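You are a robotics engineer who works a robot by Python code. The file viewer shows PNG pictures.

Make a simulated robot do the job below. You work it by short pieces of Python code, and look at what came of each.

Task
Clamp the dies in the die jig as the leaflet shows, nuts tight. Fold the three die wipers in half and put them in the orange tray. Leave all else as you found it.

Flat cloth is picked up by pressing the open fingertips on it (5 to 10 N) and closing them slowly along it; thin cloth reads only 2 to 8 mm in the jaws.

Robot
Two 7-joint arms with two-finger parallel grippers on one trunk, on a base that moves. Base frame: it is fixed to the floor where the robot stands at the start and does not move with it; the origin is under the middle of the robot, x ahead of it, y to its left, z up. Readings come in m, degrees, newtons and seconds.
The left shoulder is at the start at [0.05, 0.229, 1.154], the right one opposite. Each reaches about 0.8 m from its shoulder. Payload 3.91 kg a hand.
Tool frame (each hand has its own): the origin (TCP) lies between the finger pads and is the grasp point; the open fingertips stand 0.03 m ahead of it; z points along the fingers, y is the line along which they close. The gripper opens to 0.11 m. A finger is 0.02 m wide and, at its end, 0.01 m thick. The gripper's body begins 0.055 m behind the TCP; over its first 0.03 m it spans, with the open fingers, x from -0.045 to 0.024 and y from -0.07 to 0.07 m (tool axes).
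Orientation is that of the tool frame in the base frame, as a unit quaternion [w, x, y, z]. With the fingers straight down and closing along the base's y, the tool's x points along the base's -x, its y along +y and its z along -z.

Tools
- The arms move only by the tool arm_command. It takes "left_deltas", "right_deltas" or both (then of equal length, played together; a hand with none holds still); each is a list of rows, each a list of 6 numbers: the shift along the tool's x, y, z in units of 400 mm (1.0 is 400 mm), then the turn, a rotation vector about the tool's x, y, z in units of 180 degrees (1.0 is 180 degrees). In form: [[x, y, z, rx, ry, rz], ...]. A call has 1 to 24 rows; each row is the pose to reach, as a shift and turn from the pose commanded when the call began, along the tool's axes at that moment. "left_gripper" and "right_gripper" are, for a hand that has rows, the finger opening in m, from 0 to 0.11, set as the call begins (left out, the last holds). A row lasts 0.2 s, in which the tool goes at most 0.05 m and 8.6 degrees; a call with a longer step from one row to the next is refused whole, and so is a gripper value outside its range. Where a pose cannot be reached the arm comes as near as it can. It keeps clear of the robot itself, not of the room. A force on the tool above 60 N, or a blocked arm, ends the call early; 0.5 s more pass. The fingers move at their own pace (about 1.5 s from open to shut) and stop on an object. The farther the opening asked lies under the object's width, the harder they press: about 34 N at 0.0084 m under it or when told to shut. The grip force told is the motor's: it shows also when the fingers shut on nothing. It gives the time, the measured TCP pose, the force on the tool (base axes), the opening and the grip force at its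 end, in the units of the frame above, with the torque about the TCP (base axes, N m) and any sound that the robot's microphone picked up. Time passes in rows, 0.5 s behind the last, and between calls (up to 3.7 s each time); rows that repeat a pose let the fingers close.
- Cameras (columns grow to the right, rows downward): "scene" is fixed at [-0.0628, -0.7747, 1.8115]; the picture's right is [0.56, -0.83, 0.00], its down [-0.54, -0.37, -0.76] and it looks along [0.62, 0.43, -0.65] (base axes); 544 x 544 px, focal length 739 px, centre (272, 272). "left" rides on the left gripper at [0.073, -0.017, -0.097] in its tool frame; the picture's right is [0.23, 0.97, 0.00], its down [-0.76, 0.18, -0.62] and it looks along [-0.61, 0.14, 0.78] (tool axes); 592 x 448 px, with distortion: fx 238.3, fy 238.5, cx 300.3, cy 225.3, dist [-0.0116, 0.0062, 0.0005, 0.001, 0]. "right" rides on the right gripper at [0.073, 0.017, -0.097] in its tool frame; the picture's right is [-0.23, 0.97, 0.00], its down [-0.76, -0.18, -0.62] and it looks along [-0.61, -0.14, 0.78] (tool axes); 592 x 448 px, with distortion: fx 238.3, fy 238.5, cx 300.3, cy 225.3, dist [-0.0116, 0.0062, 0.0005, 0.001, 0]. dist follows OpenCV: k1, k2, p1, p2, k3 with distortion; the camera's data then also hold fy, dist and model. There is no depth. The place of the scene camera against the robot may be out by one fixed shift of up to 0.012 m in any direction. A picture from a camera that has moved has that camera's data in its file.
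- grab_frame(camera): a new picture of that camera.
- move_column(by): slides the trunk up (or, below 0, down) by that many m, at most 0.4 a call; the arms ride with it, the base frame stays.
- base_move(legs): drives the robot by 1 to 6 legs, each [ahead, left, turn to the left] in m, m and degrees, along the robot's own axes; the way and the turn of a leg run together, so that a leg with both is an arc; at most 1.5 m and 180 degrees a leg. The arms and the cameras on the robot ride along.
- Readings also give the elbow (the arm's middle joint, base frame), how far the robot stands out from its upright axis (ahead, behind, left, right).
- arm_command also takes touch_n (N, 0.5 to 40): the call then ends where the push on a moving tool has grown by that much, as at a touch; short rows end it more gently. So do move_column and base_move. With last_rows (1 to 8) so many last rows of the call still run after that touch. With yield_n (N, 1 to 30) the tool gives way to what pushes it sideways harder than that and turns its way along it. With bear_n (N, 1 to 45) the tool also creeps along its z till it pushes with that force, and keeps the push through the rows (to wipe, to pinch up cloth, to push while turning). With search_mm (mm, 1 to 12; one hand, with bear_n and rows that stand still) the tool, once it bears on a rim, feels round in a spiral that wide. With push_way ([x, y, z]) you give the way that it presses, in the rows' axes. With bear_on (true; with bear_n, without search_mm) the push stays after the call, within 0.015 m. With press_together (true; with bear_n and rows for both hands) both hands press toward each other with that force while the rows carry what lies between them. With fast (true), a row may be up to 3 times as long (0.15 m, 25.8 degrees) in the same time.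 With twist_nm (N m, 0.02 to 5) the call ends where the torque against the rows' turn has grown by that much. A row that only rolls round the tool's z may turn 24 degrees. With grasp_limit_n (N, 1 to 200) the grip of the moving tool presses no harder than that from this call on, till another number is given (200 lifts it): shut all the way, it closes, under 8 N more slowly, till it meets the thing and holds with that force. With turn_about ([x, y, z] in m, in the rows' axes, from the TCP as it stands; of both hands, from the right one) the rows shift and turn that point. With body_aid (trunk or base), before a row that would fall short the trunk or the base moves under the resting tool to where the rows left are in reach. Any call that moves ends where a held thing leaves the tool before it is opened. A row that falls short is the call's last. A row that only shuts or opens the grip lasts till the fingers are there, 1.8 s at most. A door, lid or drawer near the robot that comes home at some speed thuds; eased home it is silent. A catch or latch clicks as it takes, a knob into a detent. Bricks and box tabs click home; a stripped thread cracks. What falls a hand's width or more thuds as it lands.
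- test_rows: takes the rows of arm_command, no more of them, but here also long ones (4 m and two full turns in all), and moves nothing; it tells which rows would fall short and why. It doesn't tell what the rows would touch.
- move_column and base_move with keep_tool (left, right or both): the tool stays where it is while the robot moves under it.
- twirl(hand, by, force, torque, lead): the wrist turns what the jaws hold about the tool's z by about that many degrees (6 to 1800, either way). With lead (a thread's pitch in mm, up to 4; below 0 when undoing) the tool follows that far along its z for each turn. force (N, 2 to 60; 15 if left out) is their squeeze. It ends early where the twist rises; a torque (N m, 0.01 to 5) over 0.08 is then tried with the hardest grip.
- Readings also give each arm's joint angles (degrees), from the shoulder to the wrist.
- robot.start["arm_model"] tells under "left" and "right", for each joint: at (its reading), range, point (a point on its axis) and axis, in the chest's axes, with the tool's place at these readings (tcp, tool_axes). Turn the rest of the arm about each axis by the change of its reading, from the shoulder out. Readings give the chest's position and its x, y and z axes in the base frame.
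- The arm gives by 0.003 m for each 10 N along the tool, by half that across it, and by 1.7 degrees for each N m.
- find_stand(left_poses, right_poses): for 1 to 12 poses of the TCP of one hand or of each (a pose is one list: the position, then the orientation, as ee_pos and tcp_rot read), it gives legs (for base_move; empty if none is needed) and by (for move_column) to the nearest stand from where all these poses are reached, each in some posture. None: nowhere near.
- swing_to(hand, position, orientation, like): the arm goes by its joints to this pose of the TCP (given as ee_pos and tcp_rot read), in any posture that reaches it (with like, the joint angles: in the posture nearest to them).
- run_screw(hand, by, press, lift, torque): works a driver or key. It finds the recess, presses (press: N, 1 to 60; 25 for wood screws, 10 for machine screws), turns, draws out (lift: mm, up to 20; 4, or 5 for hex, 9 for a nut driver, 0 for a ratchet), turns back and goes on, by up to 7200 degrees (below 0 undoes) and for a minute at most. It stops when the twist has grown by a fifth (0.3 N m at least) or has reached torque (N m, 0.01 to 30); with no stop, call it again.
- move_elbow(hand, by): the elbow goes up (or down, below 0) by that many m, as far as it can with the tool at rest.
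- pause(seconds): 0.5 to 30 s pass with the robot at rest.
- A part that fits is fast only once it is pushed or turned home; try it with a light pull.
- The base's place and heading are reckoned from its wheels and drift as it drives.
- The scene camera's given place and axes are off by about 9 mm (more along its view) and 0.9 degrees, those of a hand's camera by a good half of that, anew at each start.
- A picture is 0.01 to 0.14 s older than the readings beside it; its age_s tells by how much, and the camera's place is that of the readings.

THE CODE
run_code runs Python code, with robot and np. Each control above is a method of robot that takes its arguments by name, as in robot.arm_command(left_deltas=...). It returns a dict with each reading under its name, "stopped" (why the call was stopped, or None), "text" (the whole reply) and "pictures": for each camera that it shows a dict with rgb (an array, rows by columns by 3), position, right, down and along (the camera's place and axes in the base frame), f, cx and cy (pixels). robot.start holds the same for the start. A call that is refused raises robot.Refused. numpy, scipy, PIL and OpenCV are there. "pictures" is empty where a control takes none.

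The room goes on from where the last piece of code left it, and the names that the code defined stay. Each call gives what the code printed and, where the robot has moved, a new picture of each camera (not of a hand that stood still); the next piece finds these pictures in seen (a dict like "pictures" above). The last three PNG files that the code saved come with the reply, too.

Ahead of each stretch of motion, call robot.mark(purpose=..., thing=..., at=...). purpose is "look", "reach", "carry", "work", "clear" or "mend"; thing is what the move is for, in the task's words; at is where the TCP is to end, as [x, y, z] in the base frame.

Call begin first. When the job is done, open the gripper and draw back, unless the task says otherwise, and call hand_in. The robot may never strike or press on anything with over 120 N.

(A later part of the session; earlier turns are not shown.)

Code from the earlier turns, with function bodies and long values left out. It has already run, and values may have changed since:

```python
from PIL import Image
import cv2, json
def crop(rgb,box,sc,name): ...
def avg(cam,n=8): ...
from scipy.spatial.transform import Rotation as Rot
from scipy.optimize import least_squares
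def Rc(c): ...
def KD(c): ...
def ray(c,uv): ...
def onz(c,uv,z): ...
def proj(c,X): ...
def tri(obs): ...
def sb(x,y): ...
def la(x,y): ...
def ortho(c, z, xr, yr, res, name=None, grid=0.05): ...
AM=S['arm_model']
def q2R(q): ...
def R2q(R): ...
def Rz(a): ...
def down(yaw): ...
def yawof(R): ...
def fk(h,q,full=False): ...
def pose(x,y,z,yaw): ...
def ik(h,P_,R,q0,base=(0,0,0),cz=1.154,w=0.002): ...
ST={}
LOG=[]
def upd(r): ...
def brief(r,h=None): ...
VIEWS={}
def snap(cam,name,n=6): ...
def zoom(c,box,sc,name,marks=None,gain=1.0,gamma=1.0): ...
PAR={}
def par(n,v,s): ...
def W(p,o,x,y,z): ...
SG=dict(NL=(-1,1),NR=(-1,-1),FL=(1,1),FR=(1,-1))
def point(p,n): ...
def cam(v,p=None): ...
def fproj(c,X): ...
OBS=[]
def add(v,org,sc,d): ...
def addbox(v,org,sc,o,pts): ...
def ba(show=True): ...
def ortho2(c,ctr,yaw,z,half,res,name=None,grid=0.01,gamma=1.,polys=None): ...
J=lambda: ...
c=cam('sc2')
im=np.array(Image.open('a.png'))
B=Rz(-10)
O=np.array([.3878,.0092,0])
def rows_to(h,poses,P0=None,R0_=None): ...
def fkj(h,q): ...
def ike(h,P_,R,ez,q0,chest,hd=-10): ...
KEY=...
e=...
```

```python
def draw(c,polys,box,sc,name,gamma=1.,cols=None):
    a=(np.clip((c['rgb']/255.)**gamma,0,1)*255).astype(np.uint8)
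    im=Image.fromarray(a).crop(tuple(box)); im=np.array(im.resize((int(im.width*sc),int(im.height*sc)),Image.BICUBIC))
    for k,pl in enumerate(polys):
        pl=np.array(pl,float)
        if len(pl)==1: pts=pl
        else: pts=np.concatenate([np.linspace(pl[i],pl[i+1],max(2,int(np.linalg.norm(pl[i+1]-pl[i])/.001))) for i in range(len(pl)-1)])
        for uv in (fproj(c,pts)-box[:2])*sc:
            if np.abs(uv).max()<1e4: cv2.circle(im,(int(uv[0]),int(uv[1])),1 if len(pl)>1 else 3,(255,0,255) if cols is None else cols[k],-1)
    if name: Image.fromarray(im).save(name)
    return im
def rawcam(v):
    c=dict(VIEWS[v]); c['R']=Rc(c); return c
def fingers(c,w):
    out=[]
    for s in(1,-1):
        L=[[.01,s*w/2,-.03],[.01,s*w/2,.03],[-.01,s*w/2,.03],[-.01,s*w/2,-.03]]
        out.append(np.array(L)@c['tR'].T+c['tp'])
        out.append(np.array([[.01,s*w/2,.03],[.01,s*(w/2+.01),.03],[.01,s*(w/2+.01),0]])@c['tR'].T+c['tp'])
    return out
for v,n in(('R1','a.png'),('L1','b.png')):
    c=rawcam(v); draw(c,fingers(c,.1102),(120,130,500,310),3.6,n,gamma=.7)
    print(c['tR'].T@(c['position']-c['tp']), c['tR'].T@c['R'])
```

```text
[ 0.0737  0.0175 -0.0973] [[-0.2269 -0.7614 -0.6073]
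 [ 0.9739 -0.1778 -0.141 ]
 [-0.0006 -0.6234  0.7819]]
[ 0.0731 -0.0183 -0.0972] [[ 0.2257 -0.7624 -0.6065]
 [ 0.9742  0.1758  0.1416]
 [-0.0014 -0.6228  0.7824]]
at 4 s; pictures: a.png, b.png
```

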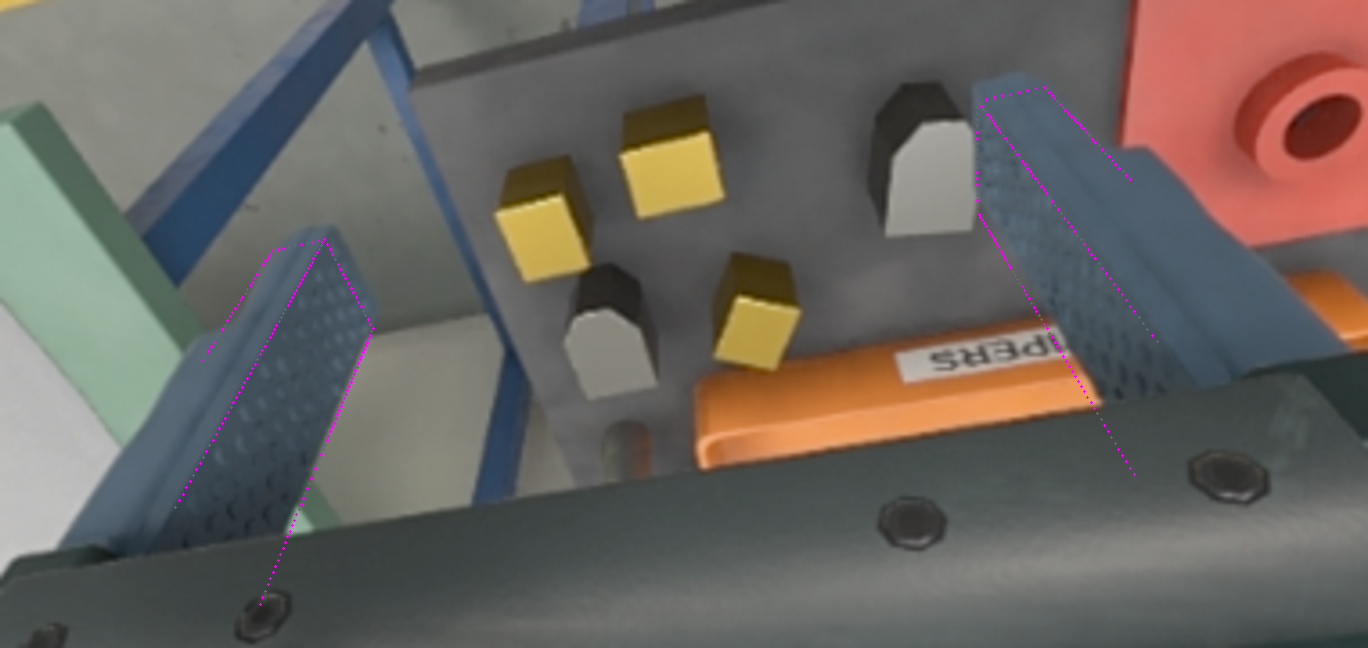

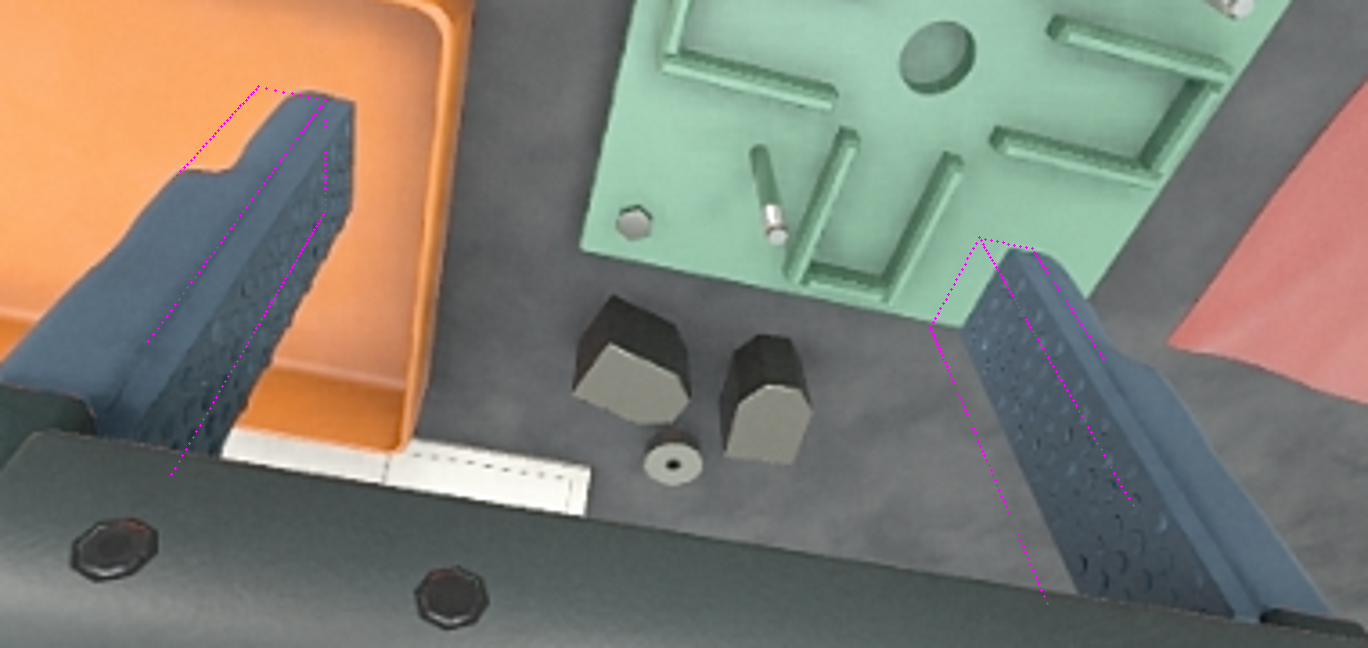

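```python
from scipy.interpolate import CubicSpline, PchipInterpolator
# ---- per-hand common arm offsets, finger observations
for h in('left','right'):
    for i in range(3): par(f'{h}_o{i}',0,.003); par(f'{h}_w{i}',0,.004)
par('FW',.0095,.001)
_cam_old=cam
def cam(v,p=None):
    p=PAR if p is None else p
    q=_cam_old(v,p); h=q['cam']
    if h!='scene' and isinstance(v,str) and v[0] in 'LR' and len(v)==2:
        dR=Rot.from_rotvec([p[f'{h}_w{i}'] for i in range(3)]).as_matrix()
        q['position']=dR@(q['position']-q['tp'])+q['tp']+[p[f'{h}_o{i}'] for i in range(3)]; R=dR@q['R']
        q.update(right=R[:,0],down=R[:,1],along=R[:,2],R=R)
    return q
# nominal mount in the tool frame
MNT={}
for h,vs in(('left',['L0','L1','L2']),('right',['R0','R1','R2'])):
    Rm=Rot.from_matrix([VIEWS[v]['tR'].T@Rc(VIEWS[v]) for v in vs]).mean().as_matrix()
    tm=np.mean([VIEWS[v]['tR'].T@(VIEWS[v]['position']-VIEWS[v]['tp']) for v in vs],0); MNT[h]=(tm,Rm); print(h,tm)
    VIEWS['T'+h]=dict(VIEWS[vs[1]],position=tm,right=Rm[:,0],down=Rm[:,1],along=Rm[:,2],tp=np.zeros(3),tR=np.eye(3))
_point_old=point
def point(p,n):
    if n.startswith('tip.'):
        _,sx,sy,w=n.split('.'); return np.array([int(sx)*p['FW'],int(sy)*int(w)/2e4,.03])
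    return _point_old(p,n)
add('Tright',(120,130),3.6,{'tip.1.-1.1102':(333,230),'tip.-1.-1.1102':(378,310),'tip.1.1.1102':(975,82),'tip.-1.1.1102':(977,200)})
add('Tleft',(120,130),3.6,{'tip.1.-1.1102':(354,103),'tip.-1.-1.1102':(352,207),'tip.1.1.1102':(1008,253),'tip.-1.1.1102':(965,327)})
ba()
# ---- motion helpers
CMD={}
def cur(h): return np.array(ST[h+'_ee_pos']),q2R(ST[h+'_tcp_rot'])
def start(h): return CMD[h] if CMD.get(h) is not None else cur(h)
def mkpath(p0,R0_,wps,n=None,vmax=.04,amax=7.6,yawspan=(0,1)):
    """wps: list of (pos, R or None); smooth path through them, eased. R: total yaw change given as ('dy',deg,Rend)"""
    Ps=np.array([p0]+[w for w in wps['p']],float)
    d=np.r_[0,np.cumsum(np.maximum(np.linalg.norm(np.diff(Ps,axis=0),axis=1),1e-5)**.75)]
    sp=PchipInterpolator(d/d[-1],Ps) ; u=np.linspace(0,1,600); X=sp(u)
    s=np.r_[0,np.cumsum(np.linalg.norm(np.diff(X,axis=0),axis=1))]; Ltot=s[-1]; f=s/Ltot if Ltot>1e-4 else u
    R1_=wps.get('R',R0_); dy=wps.get('dy')
    if dy is None: dy=(yawof(R1_)-yawof(R0_)+180)%360-180
    res=Rot.from_matrix((Rz(dy)@R0_).T@R1_).as_rotvec()
    a,b=wps.get('span',(0,1)); g=np.clip((f-a)/(b-a),0,1); g=.5*g+.5*g*g*(3-2*g)
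    ang=abs(dy)+np.degrees(np.linalg.norm(res))
    cost=np.r_[0,np.cumsum(np.maximum(np.diff(s)/vmax,np.diff(g)*ang/amax)+1e-9)]
    need=cost[-1]
    def ease(N):
        v=np.ones(N); 
        if N>=4 and wps.get('ein',True): v[0]=.5
        if N>=4 and wps.get('eout',True): v[-1]=.3; v[-2]=.7
        return v
    N=1
    while ease(N).sum()<need: N+=1
    if n is not None: N=max(N,n)
    t=np.cumsum(ease(N)); t=t/t[-1]*need
    uu=np.interp(t,cost,u); gg=np.interp(uu,u,g)
    return [(sp(x),Rz(dy*k)@R0_@Rot.from_rotvec(res*k).as_matrix()) for x,k in zip(uu,gg)]
def plan(left=None,right=None,n=None,**kw):
    sp={h:w for h,w in(('left',left),('right',right)) if w is not None}
    N=max([len(mkpath(*start(h),w,n,**kw)) for h,w in sp.items()])
    return {h:mkpath(*start(h),w,N,**kw) for h,w in sp.items()}
def test(pl):
    N=len(next(iter(pl.values()))); idx=list(range(N)) if N<=24 else list(np.round(np.linspace(0,N-1,24)).astype(int))
    t=robot.test_rows(**{h+'_deltas':rows_to(h,[ps[i] for i in idx],*start(h)) for h,ps in pl.items()})['text']; print(N,'rows:',t.split('\nat ')[0]); return t
def run(pl,show=True,**kw):
    N=len(next(iter(pl.values()))); k=int(np.ceil(N/24)); cuts=np.round(np.linspace(0,N,k+1)).astype(int)
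    for a,b in zip(cuts[:-1],cuts[1:]):
        args={h+'_deltas':rows_to(h,ps[a:b],*start(h)) for h,ps in pl.items()}
        r=upd(robot.arm_command(**args,**kw)); LOG.append(r['text'])
        for h,ps in pl.items():
            err=np.linalg.norm(ps[b-1][0]-cur(h)[0])
            CMD[h]=ps[b-1] if (r['stopped'] is None and 'bear_n' not in kw and 'yield_n' not in kw and err<.004) else None
            if err>.002: print('  %s off by'%h,cur(h)[0]-ps[b-1][0])
        extra=[l for l in r['text'].split('\n') if not l.split(':')[0] in r and not l.startswith('at ')]
        if extra: print('  >>',extra)
        if r['stopped']: break
    if show:
        for h in pl: brief(r,h)
    return r
```

```text
left [ 0.0731 -0.0182 -0.0972]
right [ 0.0737  0.0176 -0.0974]
rms 0.5504843202345077 [(np.float64(2.6), 'Tright', 'tip.-1.1.1102'), (np.float64(2.1), 'Tright', 'tip.1.1.1102'), (np.float64(1.9), 'Tleft', 'tip.1.1.1102'), (np.float64(1.5), 'R1', 'b3.FL'), (np.float64(1.3), 'L1', 'D3.n+'), (np.float64(1.2), 'L2', 'jig.fNL'), (np.float64(1.1), 'L1', 'D3.n-'), (np.float64(1.1), 'Tleft', 'tip.-1.1.1102')]
left_t0 -0.0017±0.0005; left_r0 -0.0004±0.0035; left_t1 -0.0051±0.0006; left_r1 0.0022±0.0038; left_t2 0.0018±0.0005; left_r2 -0.0065±0.0027; right_t0 -0.0004±0.0006; right_r0 -0.0048±0.0039; right_t1 -0.0004±0.0006; right_r1 -0.0011±0.0037; right_t2 -0.0027±0.0004; right_r2 0.0037±0.0035; scene_t0 -0.0022±0.0059; scene_r0 -0.0139±0.0017; scene_t1 -0.0043±0.0056; scene_r1 0.0086±0.0030; scene_t2 -0.0002±0.0054; scene_r2 -0.0076±0.0026; st0_x -0.0025±0.0027; st0_y 0.0035±0.0023; st0_a -0.1°; st1_x -0.0000±0.0007; st1_y 0.0004±0.0005; st1_a 0.0°; zt 0.8470±0.0033; zj 0.8657±0.0032; JH 0.1147±0.0008; BB 0.0951±0.0007; bh 0.0031±0.0003; ss 0.0531±0.0004; sh 0.0640±0.0007; DL 0.0495±0.0004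; DW 0.0353±0.0003; DC 0.0140±0.0003; DN 0.0156±0.0004; DH 0.0369±0.0005; BL 0.0301±0.0003; BW 0.0359±0.0003; BH 0.0371±0.0006; CH 0.0680±0.0005; CT 0.0058±0.0006; cs 0.0531±0.0004; CB 0.0240±0.0008; PH 0.0896±0.0012; NH 0.0147±0.0008; jig_x 0.7992±0.0026; jig_y 0.0425±0.0031; jig_a -10.0°; cov_x 0.6841±0.0022; cov_y -0.1576±0.0025; cov_a -9.8°; D1_x 0.6616±0.0022; D1_y -0.3138±0.0026; D1_a 161.2°; D2_x 0.6924±0.0024; D2_y -0.4690±0.0031; D2_a 171.2°; D3_x 0.9995±0.0034; D3_y 0.0020±0.0031; D3_a 176.1°; D4_x 0.9454±0.0030; D4_y -0.0836±0.0028; D4_a 62.7°; b1_x 0.6839±0.0023; b1_y -0.3977±0.0028; b1_a 52.8°; b2_x 0.5945±0.0023; b2_y -0.4021±0.0029; b2_a -8.4°; b3_x 0.6005±0.0023; b3_y -0.4635±0.0031; b3_a 82.7°; b4_x 0.9242±0.0032; b4_y -0.5241±0.0034; b4_a 75.1°; pin_x 0.7535±0.0026; pin_y -0.4960±0.0032; pin_a -0.0°; n1_x 0.8204±0.0028; n1_y -0.5033±0.0033; n1_a -0.0°; n2_x 1.0291±0.0036; n2_y -0.0385±0.0030; n2_a -0.0°; left_o0 -0.0011±0.0024; left_w0 0.0025±0.0034; left_o1 -0.0028±0.0027; left_w1 0.0006±0.0034; left_o2 0.0006±0.0022; left_w2 0.0001±0.0033; right_o0 0.0011±0.0024; right_w0 0.0004±0.0033; right_o1 0.0033±0.0027; right_w1 -0.0032±0.0037; right_o2 -0.0001±0.0021; right_w2 0.0017±0.0035; FW 0.0092±0.0001
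at 4 s; pictures: none, as the robot has not moved
```

```python
def chest(): return np.array(ST['chest position'])
q1,e,el=ike('right',[.748,-.498,1.02],down(-15),1.11,[50,60,-20,90,-80,100,-150],chest()); print(q1,el)
q0=np.array(ST['right_joint angles'])
for t in np.linspace(0,1,9):
    a,b,pts,_=fkj('right',q0+(q1-q0)*t); print(B@a+chest(),(B@b)[:,2],B@pts[3]+chest())
c=cam('sc0'); 
for n,uv,z in [('tray rim NR',(366,346),.897),('tray rim NL',(240,260),.897),('tray rim FL',(314,213),.897),('tray rim FR',(439,287),.897),('tray base NR',(363,364),.847),('leaf BL',(292,203),.847),('leaf BR',(454,296),.847)]: print(n,onz(c,uv,z))
print(tri([(c,(366,346)),(cam('R2'),(200+535/6,70+835/6))]),tri([(c,(240,260)),(cam('R2'),(400+572/5,845/5))]))
```

```text
[  63.5081   68.5647  -45.309    93.2699  -98.8004  110.0535 -155.5685] [ 0.4657 -0.5249  1.11  ]
[ 0.6108 -0.3754  1.093 ] [-0.0067 -0.0053 -1.    ] [ 0.3542 -0.5216  1.2358]
[ 0.6248 -0.4037  1.0906] [ 0.0372  0.0242 -0.999 ] [ 0.3501 -0.5267  1.2113]
[ 0.638  -0.4294  1.0837] [ 0.0677  0.0492 -0.9965] [ 0.3521 -0.5306  1.1871]
[ 0.652  -0.4513  1.0731] [ 0.0843  0.0688 -0.9941] [ 0.36   -0.5333  1.1644]
[ 0.6675 -0.4687  1.0602] [ 0.0876  0.0813 -0.9929] [ 0.3735 -0.5346  1.1444]
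[ 0.6851 -0.4814  1.0468] [ 0.0786  0.084  -0.9934] [ 0.3918 -0.5346  1.1283]
[ 0.7047 -0.4899  1.0345] [ 0.0592  0.0735 -0.9956] [ 0.414  -0.533   1.1167]
[ 0.7259 -0.495   1.025 ] [ 0.0319  0.0465 -0.9984] [ 0.439  -0.5298  1.1105]
[ 0.748 -0.498  1.02 ] [-0. -0. -1.] [ 0.4657 -0.5249  1.11  ]
tray rim NR [ 0.7267 -0.4422  0.897 ]
tray rim NL [ 0.7839 -0.1387  0.897 ]
tray rim FL [ 0.9902 -0.1756  0.897 ]
tray rim FR [ 0.9317 -0.481   0.897 ]
tray base NR [ 0.73   -0.4399  0.847 ]
leaf BL [ 1.0509 -0.0838  0.847 ]
leaf BR [ 0.9794 -0.4988  0.847 ]
(array([ 0.7272, -0.4417,  0.8959]), [np.float64(0.0003931913785121599), np.float64(0.0003931913785119779)]) (array([ 0.8029, -0.1235,  0.877 ]), [np.float64(0.0009215702056477442), np.float64(0.0009215702056479902)])
at 4 s; pictures: none, as the robot has not moved
```

```python
robot.mark(purpose='reach',thing='centre pin of the die set',at=[0.748,-0.498,1.02])
r=upd(robot.swing_to(hand='right',position=[.748,-.498,1.02],orientation=R2q(down(-15)),like=[float(a) for a in q1])); brief(r); print(r['chest position'],r['right_elbow'])
CMD['right']=(np.array([.748,-.498,1.02]),down(-15))
R3=snap('right','R3')
zoom(R3,(130,0,470,290),4,'a.png',gamma=.8)
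```

```text
t=6.1 stop=None
 left pos [0.867, -0.0562, 1.0897] yaw -9.8 F [0.1, 0.1, -0.2] T [-0.01, 0.01, 0.0] w 0.1102 grip 0.0 q [101.3, 13.4, -82.8, 78.5, -80.7, 101.4, -112.9]
 right pos [0.7481, -0.498, 1.0198] yaw -15.1 F [0.0, -0.2, -0.1] T [0.03, 0.0, 0.0] w 0.1102 grip 0.0 q [64.0, 68.7, -45.9, 93.3, -98.6, 110.0, -155.3]
[0.388, 0.009, 1.1532] [0.466, -0.5249, 1.1109]
at 6 s; pictures: scene, right, a.png
```

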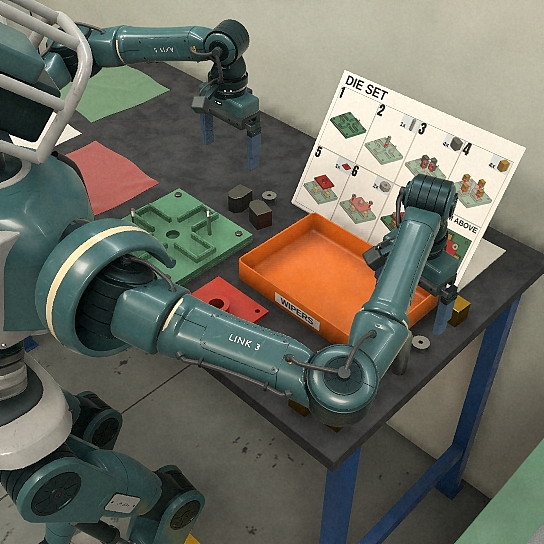

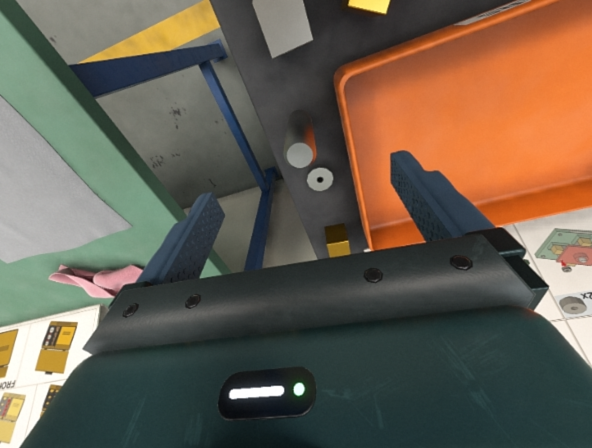

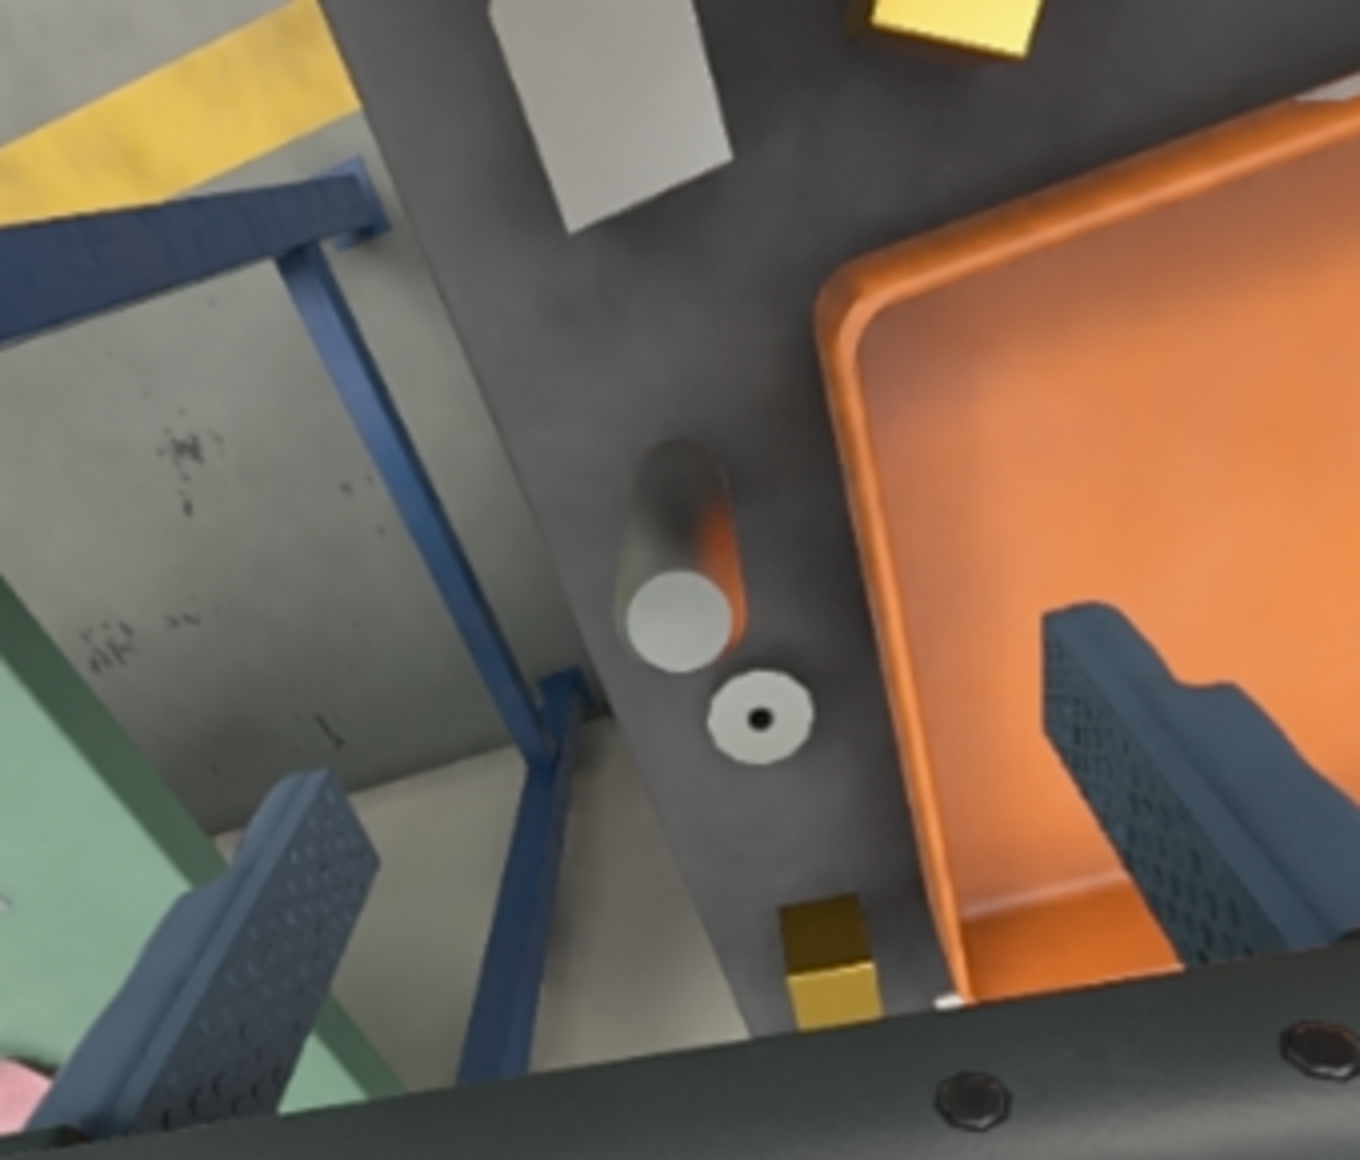

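```python
def newview(v,st=.0025,sr=.005):
    for i in range(3): par(f'{v}_vt{i}',0,st); par(f'{v}_vr{i}',0,sr)
def near(v,org,sc,pts,cands):
    c=cam(v)
    for uv in pts:
        uv=np.array(org)+np.array(uv)/sc
        d=[np.linalg.norm(fproj(c,point(PAR,n))[0]-uv) for n in cands]; i=int(np.argmin(d)); OBS.append((v,cands[i],uv)); print(cands[i],round(d[i],1),end='; ')
    print()
def bc(o,low=False): return [o+'.'+k+z for k in SG for z in(['','0'] if low else [''])]
def truetool(v):
    """true tool pose (world model) for view v"""
    c=cam(v); t=cam('T'+c['cam']); R=c['R']@t['R'].T; return c['position']-R@t['position'],R
def toarm(v,X):
    """world-model point -> arm-reckoned base coords, valid near view v"""
    p,R=truetool(v); c=VIEWS[v]; return c['tp']+c['tR']@R.T@(np.array(X)-p)
newview('R3')
add('R3',(130,0),4,{'pin.t':(679,621),'n1.t':(760,718),'D2.b+':(571,234),'D2.b-':(733,158)})
near('R3',(130,0),4,[(872,24),(1026,57)],bc('b1'))
near('R3',(130,0),4,[(787,976),(873,962)],bc('b4'))
ba(False)
print(point(PAR,'pin.t'),toarm('R3',point(PAR,'pin.t')),truetool('R3')[0]-VIEWS['R3']['tp'],PAR['zt'],PAR['PH'])
c=cam('R3')
ortho2(c,point(PAR,'pin.t'),0,PAR['zt']+PAR['PH'],.02,.00005,'a.png',grid=.005)
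ortho2(c,point(PAR,'n1.t'),0,PAR['zt']+PAR['NH'],.02,.00005,'b.png',grid=.005)
```

```text
b1.NR 6.6; b1.FR 6.5; 
b4.NL 3.9; b4.FL 3.9; 
rms 0.5422138627860508 [(np.float64(2.7), 'Tright', 'tip.-1.1.1102'), (np.float64(2.0), 'Tright', 'tip.1.1.1102'), (np.float64(1.9), 'Tleft', 'tip.1.1.1102'), (np.float64(1.6), 'R1', 'b3.FL'), (np.float64(1.3), 'L1', 'D3.n+'), (np.float64(1.2), 'L2', 'jig.fNL'), (np.float64(1.1), 'L1', 'D3.n-'), (np.float64(1.1), 'R1', 'b1.NL')]
[ 0.7536 -0.4954  0.9367] [ 0.7489 -0.4992  0.9346] [0.0041 0.0036 0.0021] 0.847627739953073 0.0890396234807622
at 6 s; pictures: a.png, b.png
```

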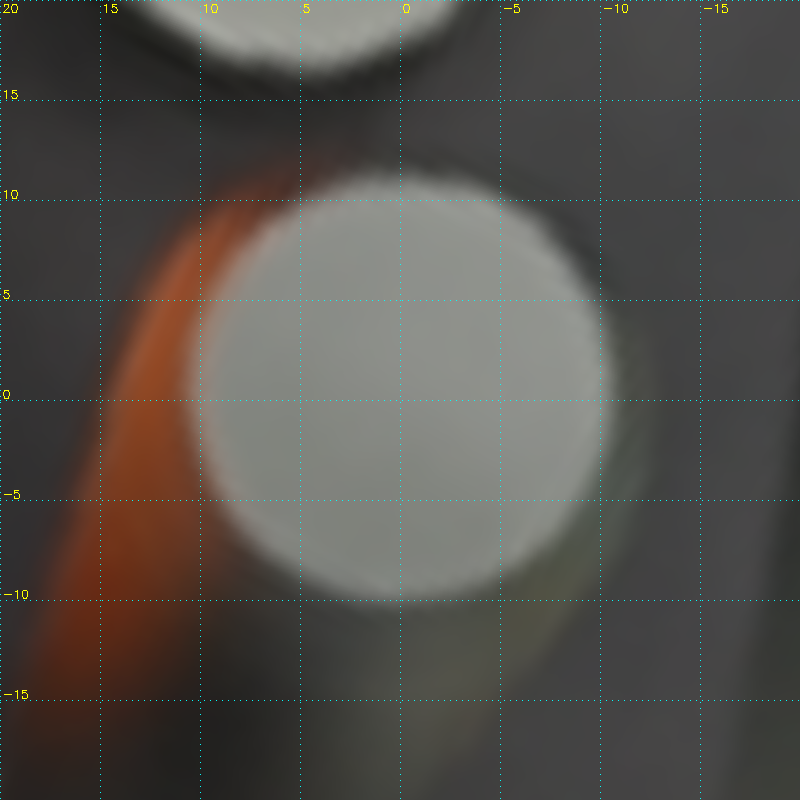

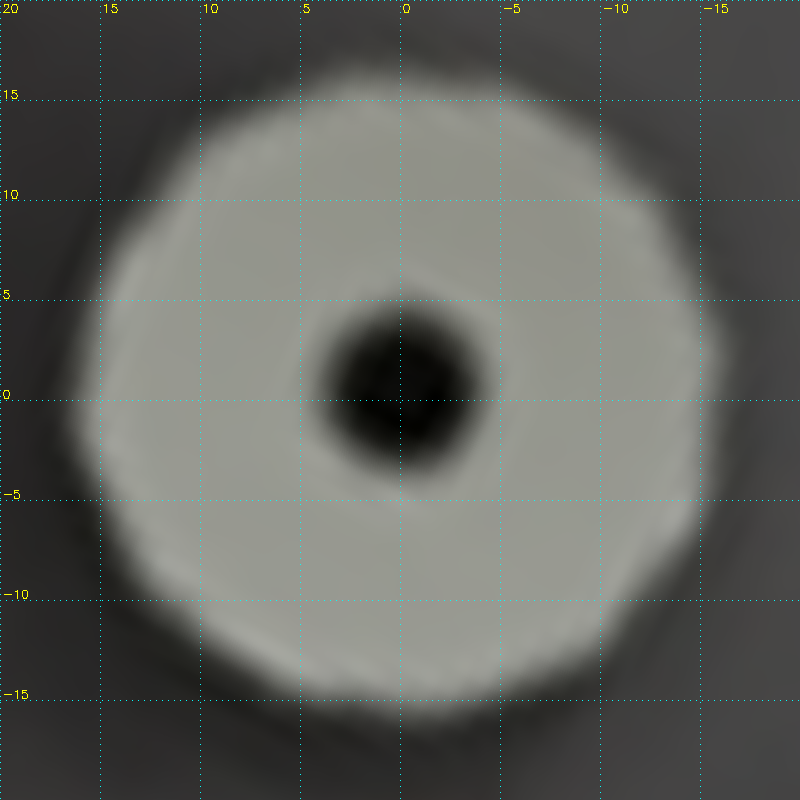

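```python
pl=plan(right=dict(p=[[.7492,-.4992,.975],[.7493,-.4992,.928]],R=down(-15)),left=dict(p=[[.93,.27,1.06]],R=down(35)))
test(pl)
```

```text
10 rows: every row is in reach
at 6 s; pictures: scene
```

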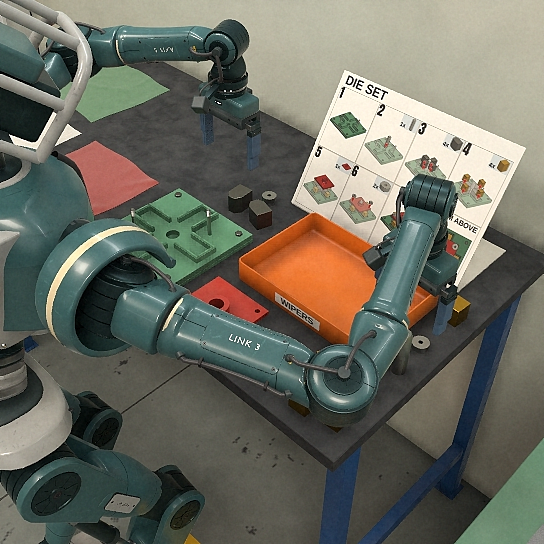

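```python
robot.mark(purpose='reach',thing='centre pin of the die set',at=[.7493,-.4992,.928])
r=run(pl,right_gripper=.05,left_gripper=.056)
R4=snap('right','R4'); L3=snap('left','L3')
zoom(R4,(200,100,420,290),6,'a.png',gamma=.8)
zoom(L3,(150,0,500,290),4,'b.png',gamma=.8)
```

```text
t=8.5 stop=None
 left pos [0.9296, 0.2704, 1.0597] yaw 35.2 F [0.1, 0.1, -0.4] T [-0.01, 0.01, 0.0] w 0.0565 grip 0.1 q [98.8, 58.4, -84.9, 88.4, -85.9, 102.9, -104.2]
t=8.5 stop=None
 right pos [0.7501, -0.4996, 0.9279] yaw -15.1 F [-0.2, -0.4, 0.2] T [0.05, -0.02, 0.0] w 0.0504 grip 0.0 q [56.0, 70.3, -53.4, 93.2, -100.7, 95.0, -156.1]
at 8 s; pictures: scene, right, left, a.png, b.png
```

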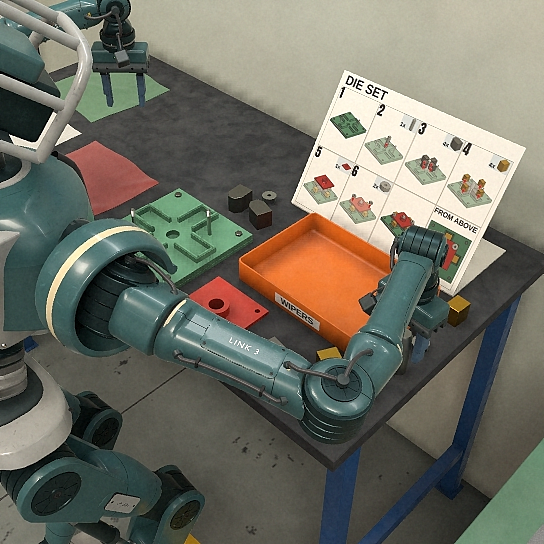

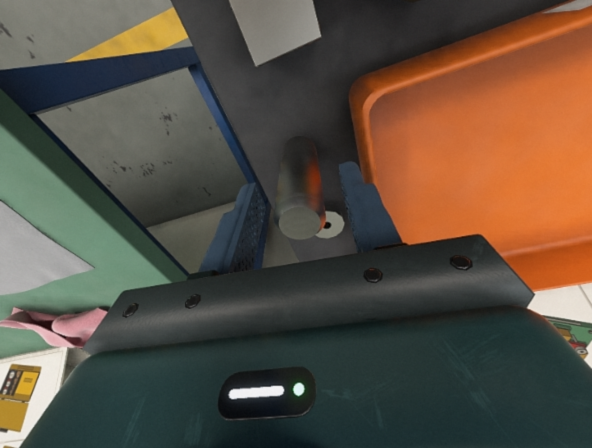

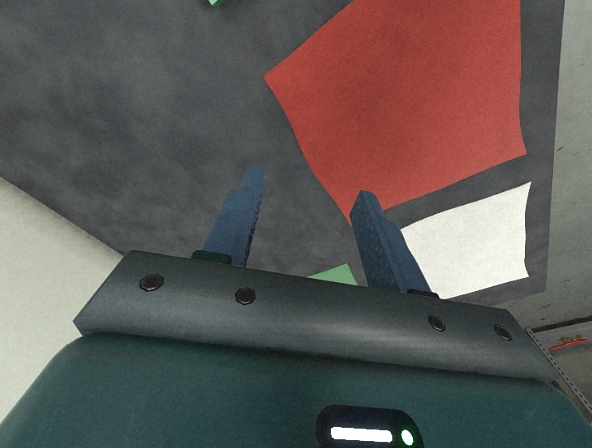

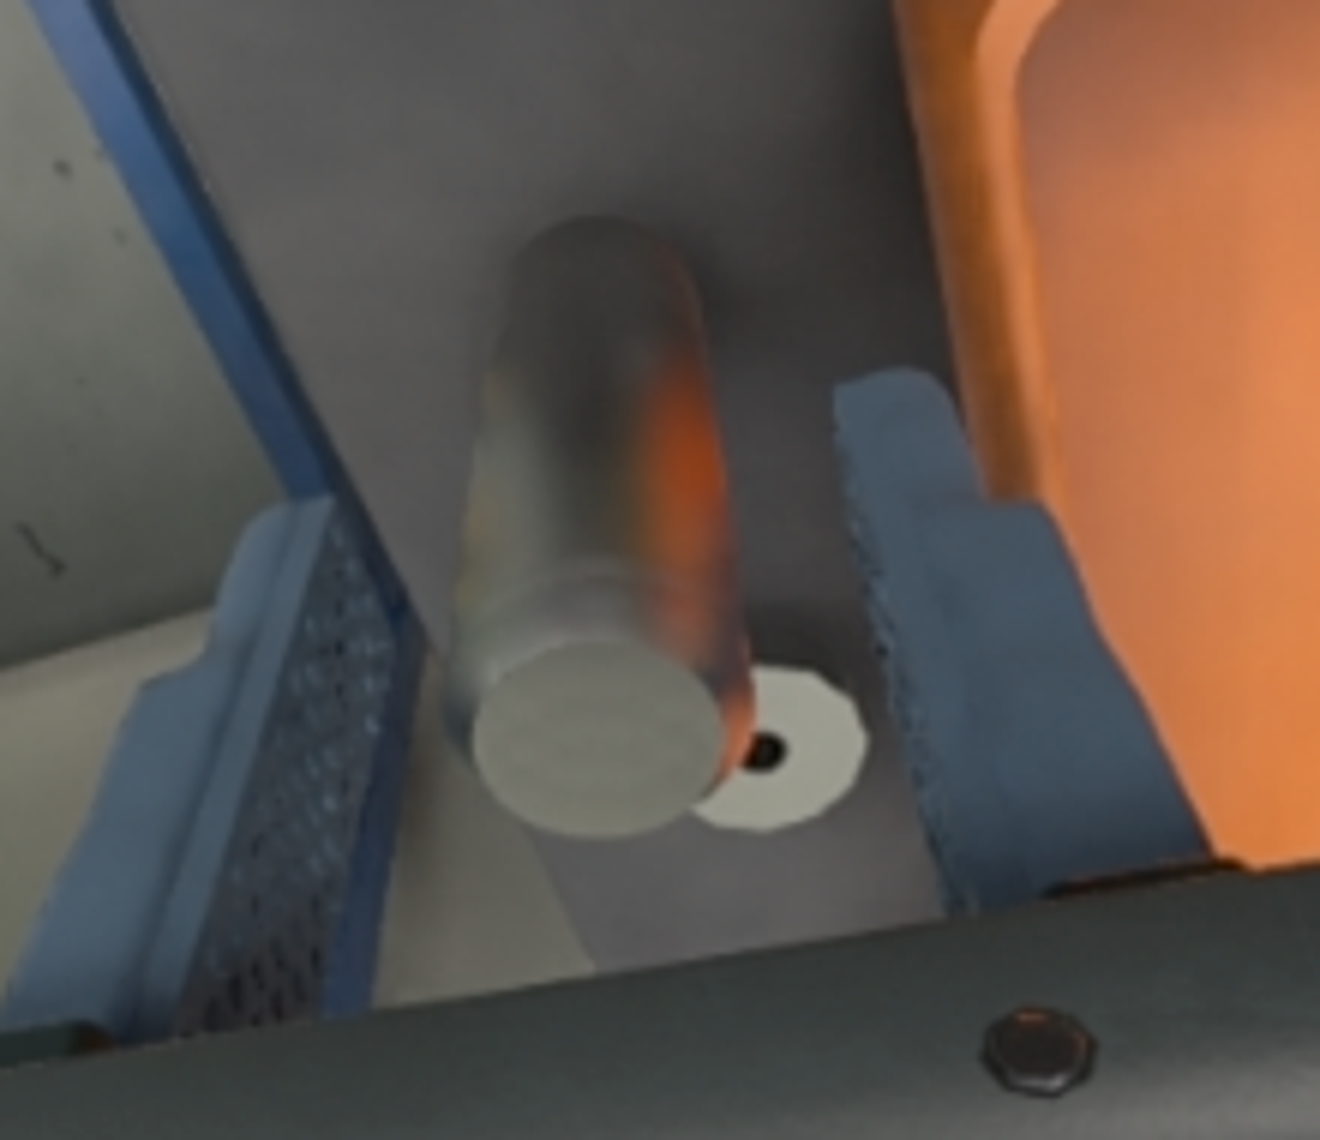

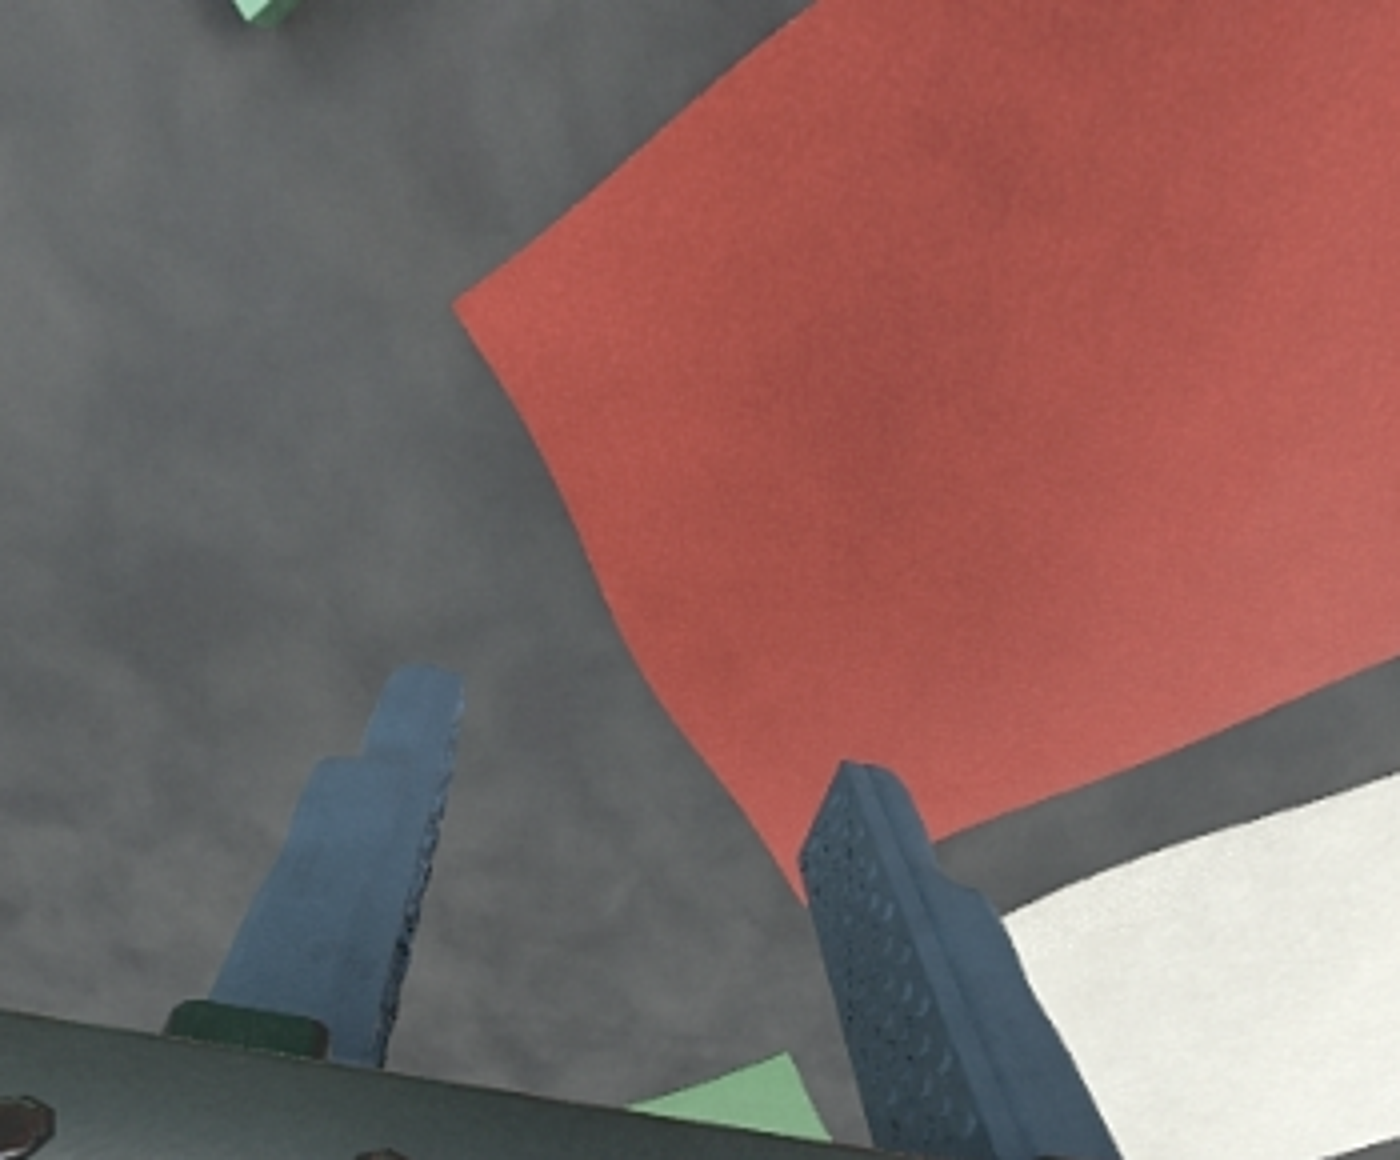

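```python
OBS[:]=[o for o in OBS if o[0]!='Tright']
add('Tright',(130,0),4,{'tip.1.-1.1102':(328,768),'tip.-1.-1.1102':(381,862),'tip.1.1.1102':(1043,615),'tip.-1.1.1102':(1044,727)})
add('Tright',(200,100),6,{'tip.1.-1.504':(335,495),'tip.-1.-1.504':(393,630),'tip.1.1.504':(834,388)})
add('Tleft',(150,0),4,{'tip.1.1.565':(846,761),'tip.-1.1.565':(797,860),'tip.1.-1.565':(462,672)})
# the ellipse centre of the pin top is biased toward the camera; take it from a rectified view instead
newview('R4')
def circ_fit(c,ctr,z,rad,sign=0,span=.003,ang=(0,360),chan=None,n=72):
    """edge of a horizontal circle at height z -> centre, radius"""
    g=c['rgb'].astype(np.float32); ctr=np.array(ctr[:2],float)
    for it in range(3):
        A=np.radians(np.linspace(*ang,n,endpoint=False)); rr=rad+np.linspace(-span,span,61)
        X=np.stack([ctr[0]+np.outer(np.cos(A),rr),ctr[1]+np.outer(np.sin(A),rr),np.full((n,61),z)],-1)
        uv=(fproj(c,X.reshape(-1,3))-.5).astype(np.float32).reshape(n,61,2)
        pr=cv2.GaussianBlur(cv2.remap(g,uv[...,0],uv[...,1],cv2.INTER_CUBIC),(9,1),2)
        d=np.gradient(pr,axis=1); d=np.linalg.norm(d,axis=2) if sign==0 else sign*d.mean(2)
        k=d[:,3:-3].argmax(1)+3; E=X[np.arange(n),k,:2]
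        s=least_squares(lambda x:(np.linalg.norm(E-x[:2],axis=1)-x[2])*1e3,[*ctr,rad],loss='cauchy',f_scale=.15)
        ctr=s.x[:2];rad=s.x[2];span*=.7
    return np.r_[ctr,z],rad,np.median(np.abs(s.fun))
def addX(v,n,X): 
    OBS[:]=[o for o in OBS if not(o[0]==v and o[1]==n)]; OBS.append((v,n,fproj(cam(v),X)[0]))
z=PAR['zt']+PAR['PH']
for v,uv in(('R3',(299.75,155.2)),('R4',(200+598/6,100+737/6))):
    X,rad,e=circ_fit(cam(v),onz(cam(v),uv,z),z,.0105,span=.0018); print(X,rad,e); addX(v,'pin.t',X)
add('R4',(200,100),6,{'n1.t':(762,749)}); add('R4',(0,0),1,{'D2.b+':(254.7,66.5),'D2.b-':(321.3,37.3)})
ba(False)
print({k:round(PAR[k],4) for k in PAR if k.startswith(('left_t','right_t','left_r','right_r','FW','zt','PH'))})
for v in('R3','R4'):
    p,R=truetool(v); print(v,'pin top in tool',R.T@(point(PAR,'pin.t')-p),'offset',p-VIEWS[v]['tp'],'tilt',R[:,2])
```

```text
[ 0.7541 -0.4955  0.9367] 0.010558320513731458 0.11553368603518799
[ 0.7489 -0.4949  0.9367] 0.010256044733361605 0.09032470589119285
rms 0.5242054034087112 [(np.float64(1.8), 'Tleft', 'tip.1.-1.565'), (np.float64(1.6), 'Tleft', 'tip.1.1.1102'), (np.float64(1.6), 'R1', 'b3.FL'), (np.float64(1.6), 'Tright', 'tip.-1.-1.504'), (np.float64(1.3), 'Tleft', 'tip.-1.1.1102'), (np.float64(1.3), 'L1', 'D3.n+'), (np.float64(1.3), 'Tright', 'tip.-1.-1.1102'), (np.float64(1.2), 'L2', 'jig.fNL')]
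{'left_t0': -0.0021, 'left_r0': 0.0005, 'left_t1': -0.005, 'left_r1': 0.0026, 'left_t2': 0.0025, 'left_r2': -0.01, 'right_t0': -0.0011, 'right_r0': -0.006, 'right_t1': -0.0005, 'right_r1': 0.0007, 'right_t2': -0.0029, 'right_r2': 0.0013, 'zt': 0.8475, 'PH': 0.0887, 'FW': 0.0092}
R3 pin top in tool [-0.0026 -0.0007  0.085 ] offset [0.0045 0.0039 0.0015] tilt [ 0.0031  0.0003 -1.    ]
R4 pin top in tool [-0.0002 -0.0002 -0.0068] offset [0.005  0.0045 0.0015] tilt [ 0.0056  0.0003 -1.    ]
at 8 s; pictures: none, as the robot has not moved
```

```python
def grip(h,w,n=1,**kw):
    r=upd(robot.arm_command(**{h+'_deltas':[[0]*6]*n,h+'_gripper':w},**kw)); LOG.append(r['text']); brief(r,h); return r
robot.mark(purpose='reach',thing='centre pin of the die set',at=[.7493,-.4992,.928])
grip('right',0.0)
R5=snap('right','R5',3)
pl=plan(right=dict(p=[[.7495,-.497,.975],[.756,-.44,1.02],[.79,-.05,1.015],[.796,.039,.972]],R=down(-15)))
t=test(pl)
if 'every row' in t and .02<ST['right_width']<.03:
    robot.mark(purpose='carry',thing='centre pin of the die set',at=[.796,.039,.972])
    r=run(pl)
    R6=snap('right','R6')
    zoom(R6,(130,0,470,290),4,'a.png',gamma=.8)
```

```text
t=9.2 stop=None
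 right pos [0.75, -0.4998, 0.928] yaw -15.1 F [0.3, -0.6, 0.0] T [-0.07, -0.03, 0.02] w 0.0266 grip 34.5 q [55.9, 70.5, -53.3, 93.3, -100.7, 94.7, -156.2]
17 rows: every row is in reach
t=13.1 stop=None
 right pos [0.7966, 0.0386, 0.9718] yaw -15.1 F [-0.2, -0.4, -3.7] T [0.05, -0.03, 0.01] w 0.0266 grip 34.0 q [86.8, -2.2, -85.1, 84.7, -94.0, 94.7, -88.3]
at 13 s; pictures: scene, right, a.png
```

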